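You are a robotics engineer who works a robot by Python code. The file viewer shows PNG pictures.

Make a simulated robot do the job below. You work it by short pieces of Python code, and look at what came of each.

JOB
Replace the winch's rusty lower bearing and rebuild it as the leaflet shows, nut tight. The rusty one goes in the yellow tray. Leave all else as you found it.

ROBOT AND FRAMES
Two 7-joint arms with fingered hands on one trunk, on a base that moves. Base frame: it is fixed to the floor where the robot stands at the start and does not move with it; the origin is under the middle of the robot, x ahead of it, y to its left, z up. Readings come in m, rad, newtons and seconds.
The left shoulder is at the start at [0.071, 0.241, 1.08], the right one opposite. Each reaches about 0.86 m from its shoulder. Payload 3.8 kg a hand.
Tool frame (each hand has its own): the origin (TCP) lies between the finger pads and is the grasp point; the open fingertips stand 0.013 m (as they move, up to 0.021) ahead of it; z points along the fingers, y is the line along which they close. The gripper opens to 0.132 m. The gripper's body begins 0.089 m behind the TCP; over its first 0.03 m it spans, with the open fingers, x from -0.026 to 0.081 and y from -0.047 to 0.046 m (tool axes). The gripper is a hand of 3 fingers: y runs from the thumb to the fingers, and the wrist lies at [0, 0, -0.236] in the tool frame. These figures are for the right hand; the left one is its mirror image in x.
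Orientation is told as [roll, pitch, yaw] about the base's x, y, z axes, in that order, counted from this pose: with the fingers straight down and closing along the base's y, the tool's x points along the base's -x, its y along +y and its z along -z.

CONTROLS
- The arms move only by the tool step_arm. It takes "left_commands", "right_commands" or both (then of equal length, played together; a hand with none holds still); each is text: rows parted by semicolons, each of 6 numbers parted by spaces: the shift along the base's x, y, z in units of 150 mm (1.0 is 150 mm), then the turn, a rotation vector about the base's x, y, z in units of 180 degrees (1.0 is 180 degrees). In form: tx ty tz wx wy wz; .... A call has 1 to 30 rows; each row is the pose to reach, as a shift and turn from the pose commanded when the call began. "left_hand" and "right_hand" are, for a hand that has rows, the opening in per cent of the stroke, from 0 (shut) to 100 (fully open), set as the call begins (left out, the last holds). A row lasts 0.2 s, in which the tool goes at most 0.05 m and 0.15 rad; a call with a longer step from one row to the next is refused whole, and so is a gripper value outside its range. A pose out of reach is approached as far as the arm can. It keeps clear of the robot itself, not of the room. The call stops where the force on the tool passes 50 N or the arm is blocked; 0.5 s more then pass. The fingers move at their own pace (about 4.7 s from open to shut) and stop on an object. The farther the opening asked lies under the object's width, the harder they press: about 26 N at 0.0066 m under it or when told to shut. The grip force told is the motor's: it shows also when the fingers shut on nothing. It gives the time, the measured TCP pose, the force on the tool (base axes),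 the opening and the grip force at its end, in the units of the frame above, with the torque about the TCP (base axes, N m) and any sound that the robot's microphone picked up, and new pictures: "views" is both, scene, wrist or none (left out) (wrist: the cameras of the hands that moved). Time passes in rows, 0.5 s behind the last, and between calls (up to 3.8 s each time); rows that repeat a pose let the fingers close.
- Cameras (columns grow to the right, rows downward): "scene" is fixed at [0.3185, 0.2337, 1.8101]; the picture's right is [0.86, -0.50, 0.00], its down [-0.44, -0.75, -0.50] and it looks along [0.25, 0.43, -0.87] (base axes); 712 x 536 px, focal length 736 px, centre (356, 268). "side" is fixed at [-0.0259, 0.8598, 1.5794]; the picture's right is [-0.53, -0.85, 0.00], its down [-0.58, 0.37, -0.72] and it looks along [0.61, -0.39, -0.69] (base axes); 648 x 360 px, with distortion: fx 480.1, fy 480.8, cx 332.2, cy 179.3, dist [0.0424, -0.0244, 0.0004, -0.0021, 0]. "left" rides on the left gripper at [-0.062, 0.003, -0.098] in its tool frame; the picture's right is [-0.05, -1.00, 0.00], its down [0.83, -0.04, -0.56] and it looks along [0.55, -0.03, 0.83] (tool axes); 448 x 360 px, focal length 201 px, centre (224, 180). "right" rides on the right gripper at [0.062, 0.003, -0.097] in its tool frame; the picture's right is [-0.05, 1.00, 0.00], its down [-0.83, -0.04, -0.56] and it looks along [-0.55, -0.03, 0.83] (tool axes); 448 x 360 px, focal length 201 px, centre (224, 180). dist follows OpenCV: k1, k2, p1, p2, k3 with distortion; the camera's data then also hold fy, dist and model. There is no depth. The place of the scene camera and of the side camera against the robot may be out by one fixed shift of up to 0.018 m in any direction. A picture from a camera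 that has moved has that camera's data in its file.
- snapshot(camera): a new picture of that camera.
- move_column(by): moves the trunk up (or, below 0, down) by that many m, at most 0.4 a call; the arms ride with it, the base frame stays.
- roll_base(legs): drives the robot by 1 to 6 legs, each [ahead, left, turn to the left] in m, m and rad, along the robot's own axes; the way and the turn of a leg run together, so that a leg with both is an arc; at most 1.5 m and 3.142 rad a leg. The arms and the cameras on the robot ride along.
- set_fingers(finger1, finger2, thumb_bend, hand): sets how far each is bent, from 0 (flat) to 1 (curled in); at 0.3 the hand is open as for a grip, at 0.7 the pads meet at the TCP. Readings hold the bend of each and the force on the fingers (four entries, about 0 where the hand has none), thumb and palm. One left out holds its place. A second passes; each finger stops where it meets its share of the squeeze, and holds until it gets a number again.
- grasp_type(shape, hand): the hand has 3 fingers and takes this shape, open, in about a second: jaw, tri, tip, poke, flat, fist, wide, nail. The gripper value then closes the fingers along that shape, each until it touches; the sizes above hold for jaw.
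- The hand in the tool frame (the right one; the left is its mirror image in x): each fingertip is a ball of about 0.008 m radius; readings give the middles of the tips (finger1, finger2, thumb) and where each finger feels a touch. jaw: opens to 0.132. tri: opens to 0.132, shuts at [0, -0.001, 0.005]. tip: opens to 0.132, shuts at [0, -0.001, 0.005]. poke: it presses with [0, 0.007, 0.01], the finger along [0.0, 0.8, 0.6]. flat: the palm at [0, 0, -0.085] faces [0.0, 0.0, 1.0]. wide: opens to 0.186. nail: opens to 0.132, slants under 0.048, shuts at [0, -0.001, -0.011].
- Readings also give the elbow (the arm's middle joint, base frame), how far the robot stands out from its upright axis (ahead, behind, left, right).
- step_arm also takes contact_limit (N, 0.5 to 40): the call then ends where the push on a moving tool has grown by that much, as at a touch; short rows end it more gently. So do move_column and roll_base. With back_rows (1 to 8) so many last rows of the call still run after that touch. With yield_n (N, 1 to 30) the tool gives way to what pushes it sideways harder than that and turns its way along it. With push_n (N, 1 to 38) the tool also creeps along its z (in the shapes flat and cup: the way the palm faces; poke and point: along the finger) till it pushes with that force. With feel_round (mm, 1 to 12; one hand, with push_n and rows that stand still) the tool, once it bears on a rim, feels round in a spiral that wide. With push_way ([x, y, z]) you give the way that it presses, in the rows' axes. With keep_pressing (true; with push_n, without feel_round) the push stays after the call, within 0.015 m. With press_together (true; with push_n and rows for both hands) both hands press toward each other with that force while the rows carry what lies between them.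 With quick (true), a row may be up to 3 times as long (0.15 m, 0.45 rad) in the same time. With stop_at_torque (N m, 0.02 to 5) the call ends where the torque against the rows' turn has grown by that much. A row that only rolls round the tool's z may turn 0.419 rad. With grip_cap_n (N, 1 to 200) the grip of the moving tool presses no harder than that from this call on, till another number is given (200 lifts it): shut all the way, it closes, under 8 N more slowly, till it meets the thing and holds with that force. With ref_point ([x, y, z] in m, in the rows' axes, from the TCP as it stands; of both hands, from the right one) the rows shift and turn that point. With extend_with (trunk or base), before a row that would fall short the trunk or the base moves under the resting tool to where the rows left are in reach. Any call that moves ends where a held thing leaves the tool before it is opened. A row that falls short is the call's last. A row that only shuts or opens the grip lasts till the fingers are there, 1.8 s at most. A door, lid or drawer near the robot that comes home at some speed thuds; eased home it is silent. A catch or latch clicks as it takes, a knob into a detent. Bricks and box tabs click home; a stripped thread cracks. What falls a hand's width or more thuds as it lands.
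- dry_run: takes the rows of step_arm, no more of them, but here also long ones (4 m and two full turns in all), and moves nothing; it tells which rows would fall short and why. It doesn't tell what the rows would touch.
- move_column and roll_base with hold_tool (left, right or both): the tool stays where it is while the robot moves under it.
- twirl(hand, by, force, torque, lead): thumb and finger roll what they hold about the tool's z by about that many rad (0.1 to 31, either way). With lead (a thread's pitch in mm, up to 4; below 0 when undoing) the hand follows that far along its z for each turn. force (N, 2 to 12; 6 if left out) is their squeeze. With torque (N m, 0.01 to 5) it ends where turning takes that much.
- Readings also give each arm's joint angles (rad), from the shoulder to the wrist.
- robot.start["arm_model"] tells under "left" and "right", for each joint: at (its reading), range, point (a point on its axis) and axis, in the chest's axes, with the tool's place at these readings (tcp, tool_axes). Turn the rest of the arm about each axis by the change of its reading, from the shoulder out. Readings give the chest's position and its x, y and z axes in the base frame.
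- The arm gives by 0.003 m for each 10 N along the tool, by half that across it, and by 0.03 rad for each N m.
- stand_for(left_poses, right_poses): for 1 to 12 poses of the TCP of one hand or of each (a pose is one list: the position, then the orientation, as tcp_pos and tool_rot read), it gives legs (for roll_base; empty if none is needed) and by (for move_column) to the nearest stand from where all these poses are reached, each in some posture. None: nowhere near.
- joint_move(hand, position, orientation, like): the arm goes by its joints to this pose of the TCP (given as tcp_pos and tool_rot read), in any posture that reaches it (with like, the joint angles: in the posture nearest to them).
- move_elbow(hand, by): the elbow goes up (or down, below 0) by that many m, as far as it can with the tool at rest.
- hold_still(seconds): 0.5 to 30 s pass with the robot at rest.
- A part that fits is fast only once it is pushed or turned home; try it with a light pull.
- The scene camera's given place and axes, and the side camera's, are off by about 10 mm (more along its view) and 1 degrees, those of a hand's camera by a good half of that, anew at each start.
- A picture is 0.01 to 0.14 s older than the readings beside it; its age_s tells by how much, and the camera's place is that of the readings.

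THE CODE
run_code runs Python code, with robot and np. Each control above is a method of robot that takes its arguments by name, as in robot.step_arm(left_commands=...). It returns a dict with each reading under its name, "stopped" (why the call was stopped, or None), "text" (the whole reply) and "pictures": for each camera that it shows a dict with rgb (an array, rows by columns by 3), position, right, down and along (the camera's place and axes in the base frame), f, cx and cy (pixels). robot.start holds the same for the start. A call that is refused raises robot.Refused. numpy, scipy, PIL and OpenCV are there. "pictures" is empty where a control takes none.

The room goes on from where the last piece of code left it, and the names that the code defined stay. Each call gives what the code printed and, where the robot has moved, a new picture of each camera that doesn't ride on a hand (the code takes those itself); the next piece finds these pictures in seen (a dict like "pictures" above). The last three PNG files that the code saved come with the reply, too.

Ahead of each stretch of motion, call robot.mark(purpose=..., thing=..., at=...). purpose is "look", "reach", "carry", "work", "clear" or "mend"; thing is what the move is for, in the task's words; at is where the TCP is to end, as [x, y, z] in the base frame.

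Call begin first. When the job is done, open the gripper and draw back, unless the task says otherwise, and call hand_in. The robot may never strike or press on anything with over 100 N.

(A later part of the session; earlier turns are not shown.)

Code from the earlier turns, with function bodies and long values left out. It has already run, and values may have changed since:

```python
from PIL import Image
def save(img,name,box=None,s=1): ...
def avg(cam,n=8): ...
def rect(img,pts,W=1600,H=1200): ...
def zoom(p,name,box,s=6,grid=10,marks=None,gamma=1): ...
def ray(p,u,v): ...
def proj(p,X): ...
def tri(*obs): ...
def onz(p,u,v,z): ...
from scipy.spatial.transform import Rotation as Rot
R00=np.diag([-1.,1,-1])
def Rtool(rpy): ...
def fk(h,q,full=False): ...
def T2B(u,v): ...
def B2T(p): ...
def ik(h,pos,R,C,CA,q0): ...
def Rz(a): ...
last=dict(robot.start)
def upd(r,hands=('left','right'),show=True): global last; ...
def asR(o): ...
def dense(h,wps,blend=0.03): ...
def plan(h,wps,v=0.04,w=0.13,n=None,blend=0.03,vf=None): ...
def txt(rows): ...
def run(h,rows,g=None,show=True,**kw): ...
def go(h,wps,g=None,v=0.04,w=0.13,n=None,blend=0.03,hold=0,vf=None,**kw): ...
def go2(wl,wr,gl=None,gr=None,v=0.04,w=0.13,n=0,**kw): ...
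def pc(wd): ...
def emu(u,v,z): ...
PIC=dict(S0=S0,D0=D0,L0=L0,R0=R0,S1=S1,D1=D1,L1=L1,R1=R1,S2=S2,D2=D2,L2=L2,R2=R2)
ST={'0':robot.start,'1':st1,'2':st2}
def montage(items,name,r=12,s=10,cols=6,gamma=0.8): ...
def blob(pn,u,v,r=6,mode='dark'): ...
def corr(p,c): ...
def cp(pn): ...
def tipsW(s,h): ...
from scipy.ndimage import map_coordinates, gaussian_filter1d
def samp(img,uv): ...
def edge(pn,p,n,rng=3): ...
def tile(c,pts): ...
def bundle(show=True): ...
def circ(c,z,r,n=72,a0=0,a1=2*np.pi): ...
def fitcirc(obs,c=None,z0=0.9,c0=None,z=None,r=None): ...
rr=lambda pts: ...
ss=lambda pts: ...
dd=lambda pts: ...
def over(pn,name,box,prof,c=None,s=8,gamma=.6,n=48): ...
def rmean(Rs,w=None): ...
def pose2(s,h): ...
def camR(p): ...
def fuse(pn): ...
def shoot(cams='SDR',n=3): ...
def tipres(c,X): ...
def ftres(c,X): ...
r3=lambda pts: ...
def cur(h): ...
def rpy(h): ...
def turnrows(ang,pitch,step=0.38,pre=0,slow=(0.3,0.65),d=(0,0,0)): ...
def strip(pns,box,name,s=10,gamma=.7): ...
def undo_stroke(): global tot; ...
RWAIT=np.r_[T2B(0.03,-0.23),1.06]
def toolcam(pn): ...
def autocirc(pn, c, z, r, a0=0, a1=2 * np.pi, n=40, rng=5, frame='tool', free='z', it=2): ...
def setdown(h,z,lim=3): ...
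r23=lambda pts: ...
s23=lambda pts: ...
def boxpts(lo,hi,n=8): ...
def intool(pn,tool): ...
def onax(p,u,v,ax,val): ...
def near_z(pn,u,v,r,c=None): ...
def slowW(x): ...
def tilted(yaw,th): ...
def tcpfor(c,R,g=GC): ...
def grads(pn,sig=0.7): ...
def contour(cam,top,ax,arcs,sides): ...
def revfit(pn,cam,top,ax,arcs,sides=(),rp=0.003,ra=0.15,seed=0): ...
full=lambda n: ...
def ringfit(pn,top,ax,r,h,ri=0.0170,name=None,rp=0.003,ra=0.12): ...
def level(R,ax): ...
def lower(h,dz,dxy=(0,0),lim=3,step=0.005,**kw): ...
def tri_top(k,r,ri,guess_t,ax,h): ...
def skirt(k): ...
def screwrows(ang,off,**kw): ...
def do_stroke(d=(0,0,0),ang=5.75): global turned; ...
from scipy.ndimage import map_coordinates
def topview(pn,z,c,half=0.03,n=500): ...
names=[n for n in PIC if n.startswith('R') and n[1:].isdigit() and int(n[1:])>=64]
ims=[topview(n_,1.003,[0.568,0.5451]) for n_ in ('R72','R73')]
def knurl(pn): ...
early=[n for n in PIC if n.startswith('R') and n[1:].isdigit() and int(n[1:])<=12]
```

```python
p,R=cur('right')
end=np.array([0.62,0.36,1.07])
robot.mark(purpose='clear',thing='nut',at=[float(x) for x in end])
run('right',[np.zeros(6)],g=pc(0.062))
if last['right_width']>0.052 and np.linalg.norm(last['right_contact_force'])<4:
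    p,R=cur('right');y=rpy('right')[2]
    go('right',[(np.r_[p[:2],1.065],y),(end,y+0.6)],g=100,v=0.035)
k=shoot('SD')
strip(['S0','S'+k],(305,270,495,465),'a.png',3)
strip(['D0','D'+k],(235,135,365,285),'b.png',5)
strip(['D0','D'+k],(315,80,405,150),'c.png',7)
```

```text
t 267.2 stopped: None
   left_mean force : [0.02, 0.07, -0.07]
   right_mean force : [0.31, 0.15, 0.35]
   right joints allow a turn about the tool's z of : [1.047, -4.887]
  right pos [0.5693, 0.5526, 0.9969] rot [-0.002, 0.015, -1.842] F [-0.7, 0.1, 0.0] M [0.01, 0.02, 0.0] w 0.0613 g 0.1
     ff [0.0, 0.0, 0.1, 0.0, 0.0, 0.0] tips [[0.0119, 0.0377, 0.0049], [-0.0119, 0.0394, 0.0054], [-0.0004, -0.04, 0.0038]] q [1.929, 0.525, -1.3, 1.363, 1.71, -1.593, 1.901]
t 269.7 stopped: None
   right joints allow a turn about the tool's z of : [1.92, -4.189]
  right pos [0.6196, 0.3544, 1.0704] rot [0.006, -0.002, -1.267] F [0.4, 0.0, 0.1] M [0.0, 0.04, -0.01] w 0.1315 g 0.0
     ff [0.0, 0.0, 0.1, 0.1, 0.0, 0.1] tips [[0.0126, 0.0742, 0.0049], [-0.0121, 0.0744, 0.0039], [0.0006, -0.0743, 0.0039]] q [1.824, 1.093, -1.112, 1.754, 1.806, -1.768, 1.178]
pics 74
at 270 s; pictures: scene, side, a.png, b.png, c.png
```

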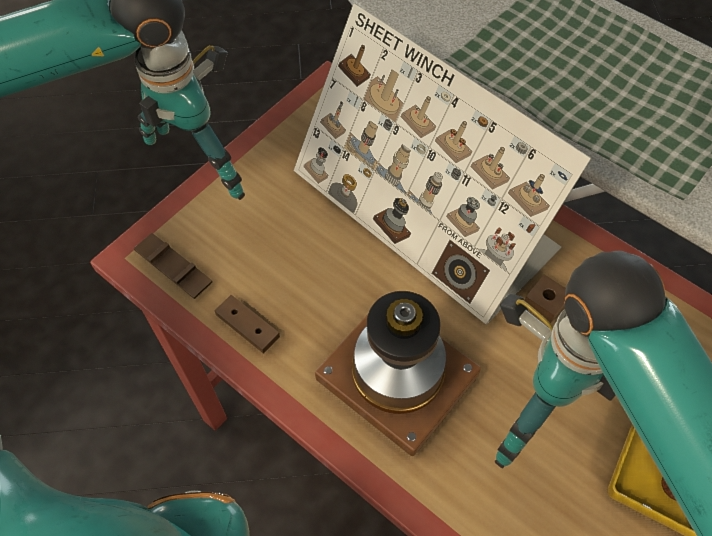

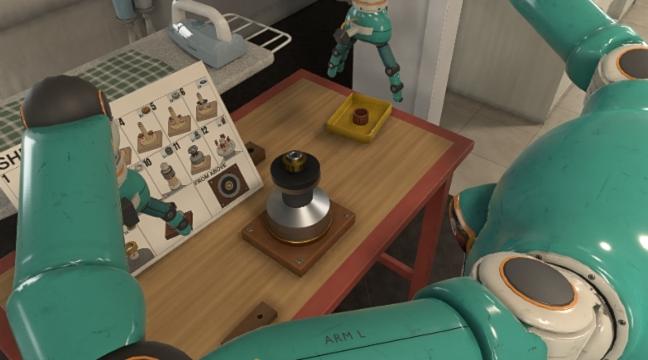

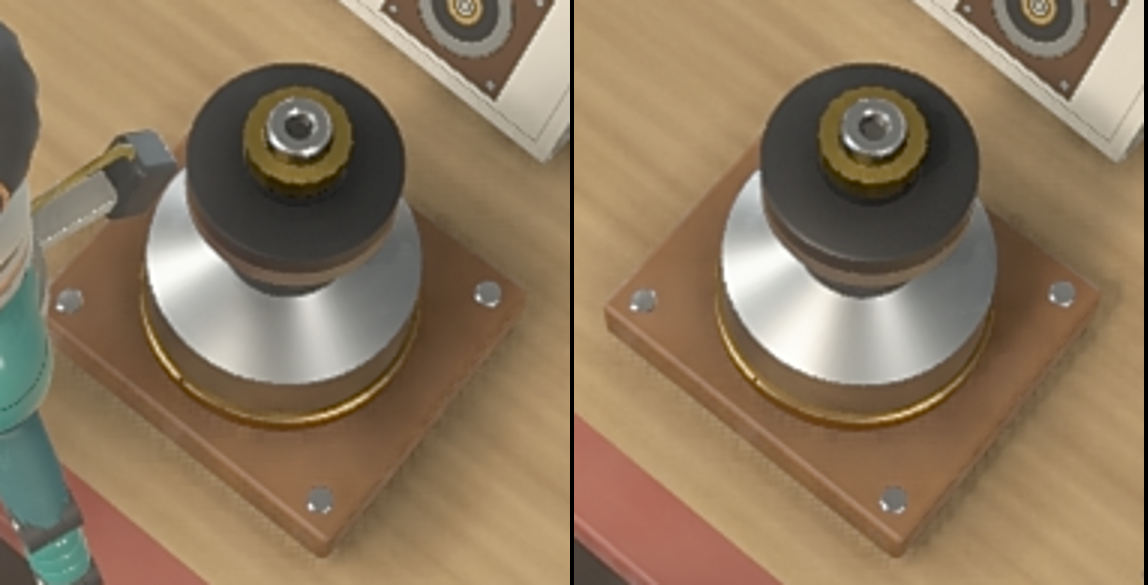

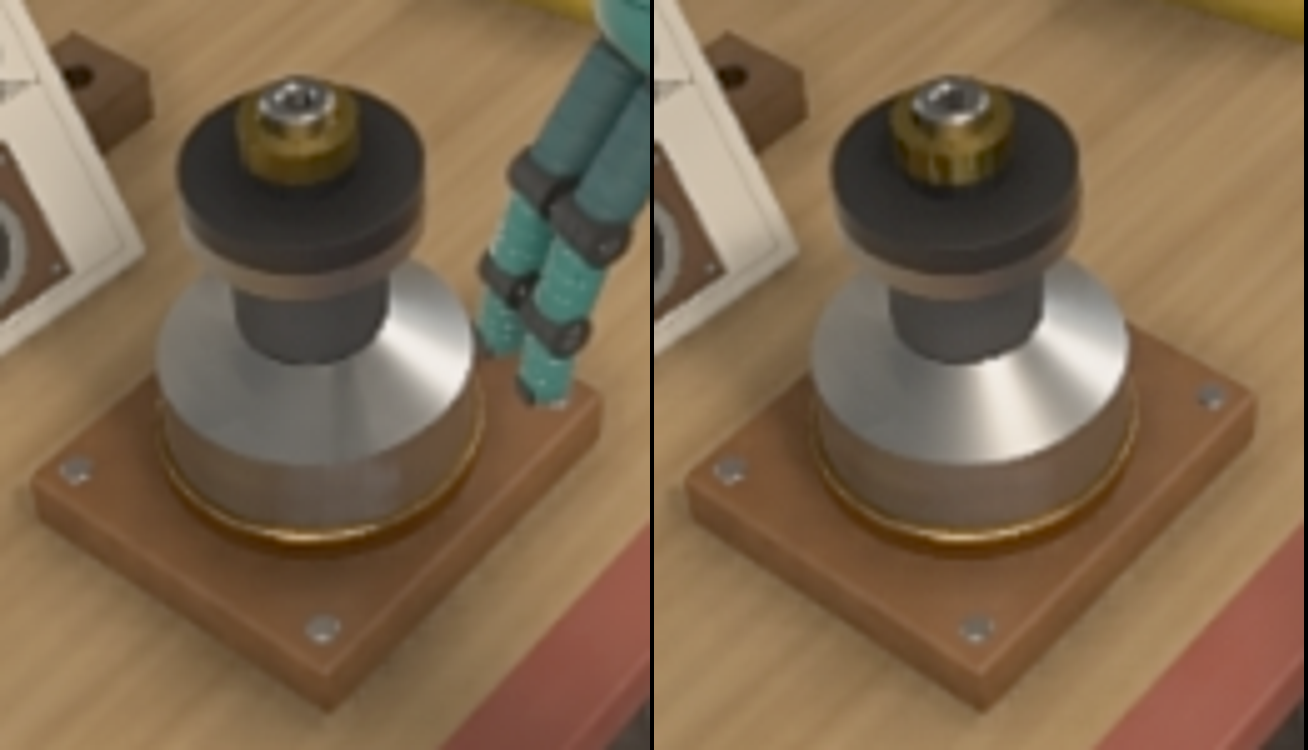

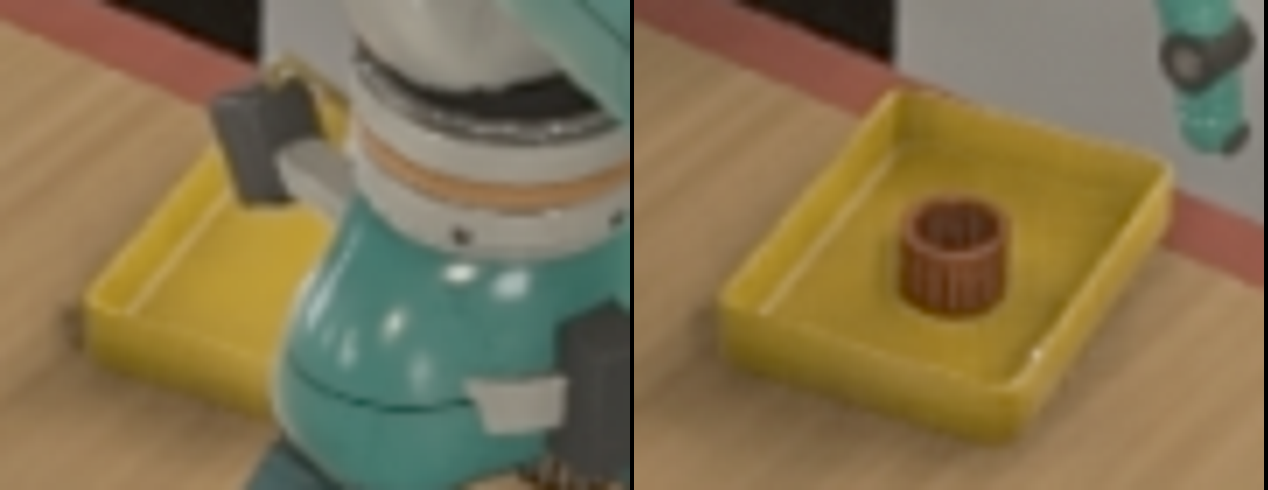

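```python
strip(['S0','S74'],(0,0,712,536),'a.png',1,gamma=.85)
strip(['D0','D74'],(0,0,648,360),'b.png',1,gamma=.85)
```

```text
at 270 s; pictures: a.png, b.png
```

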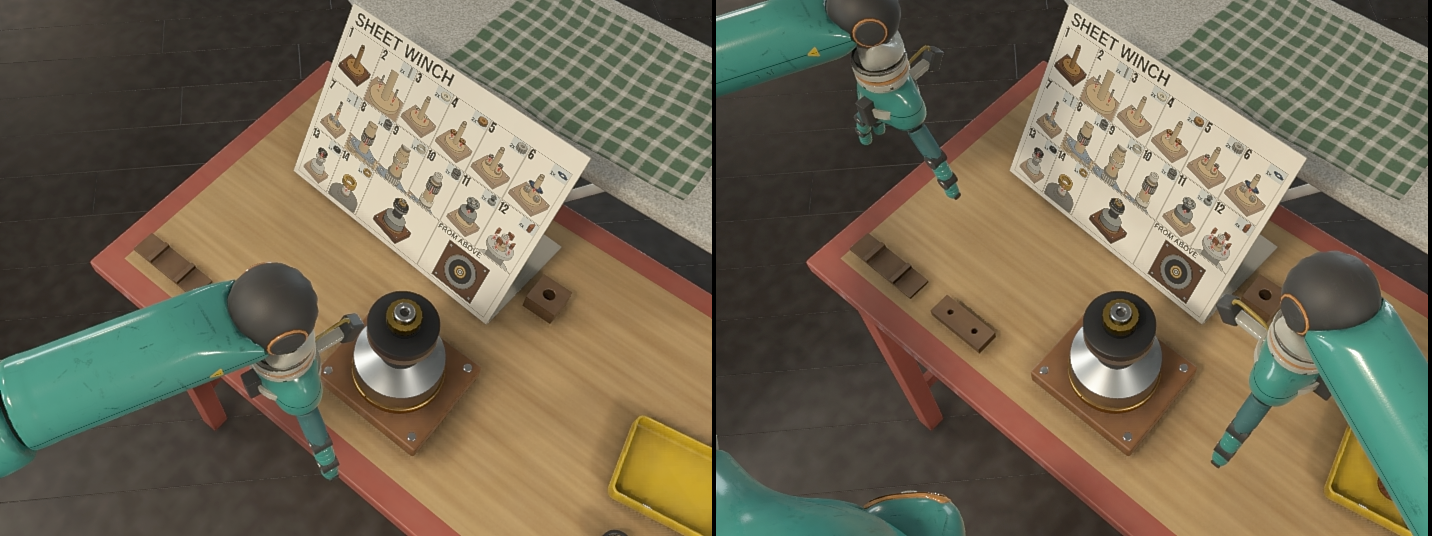

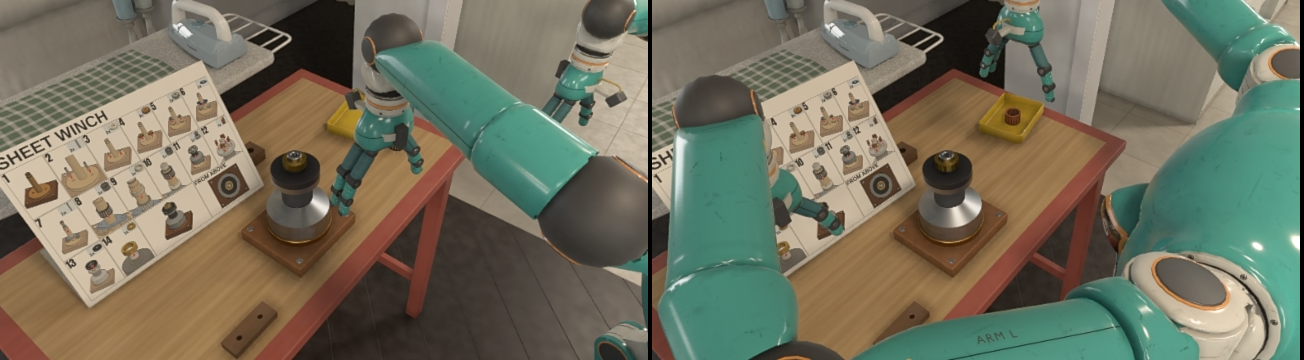

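Request:
hand_in()

```text
Handed in.
```

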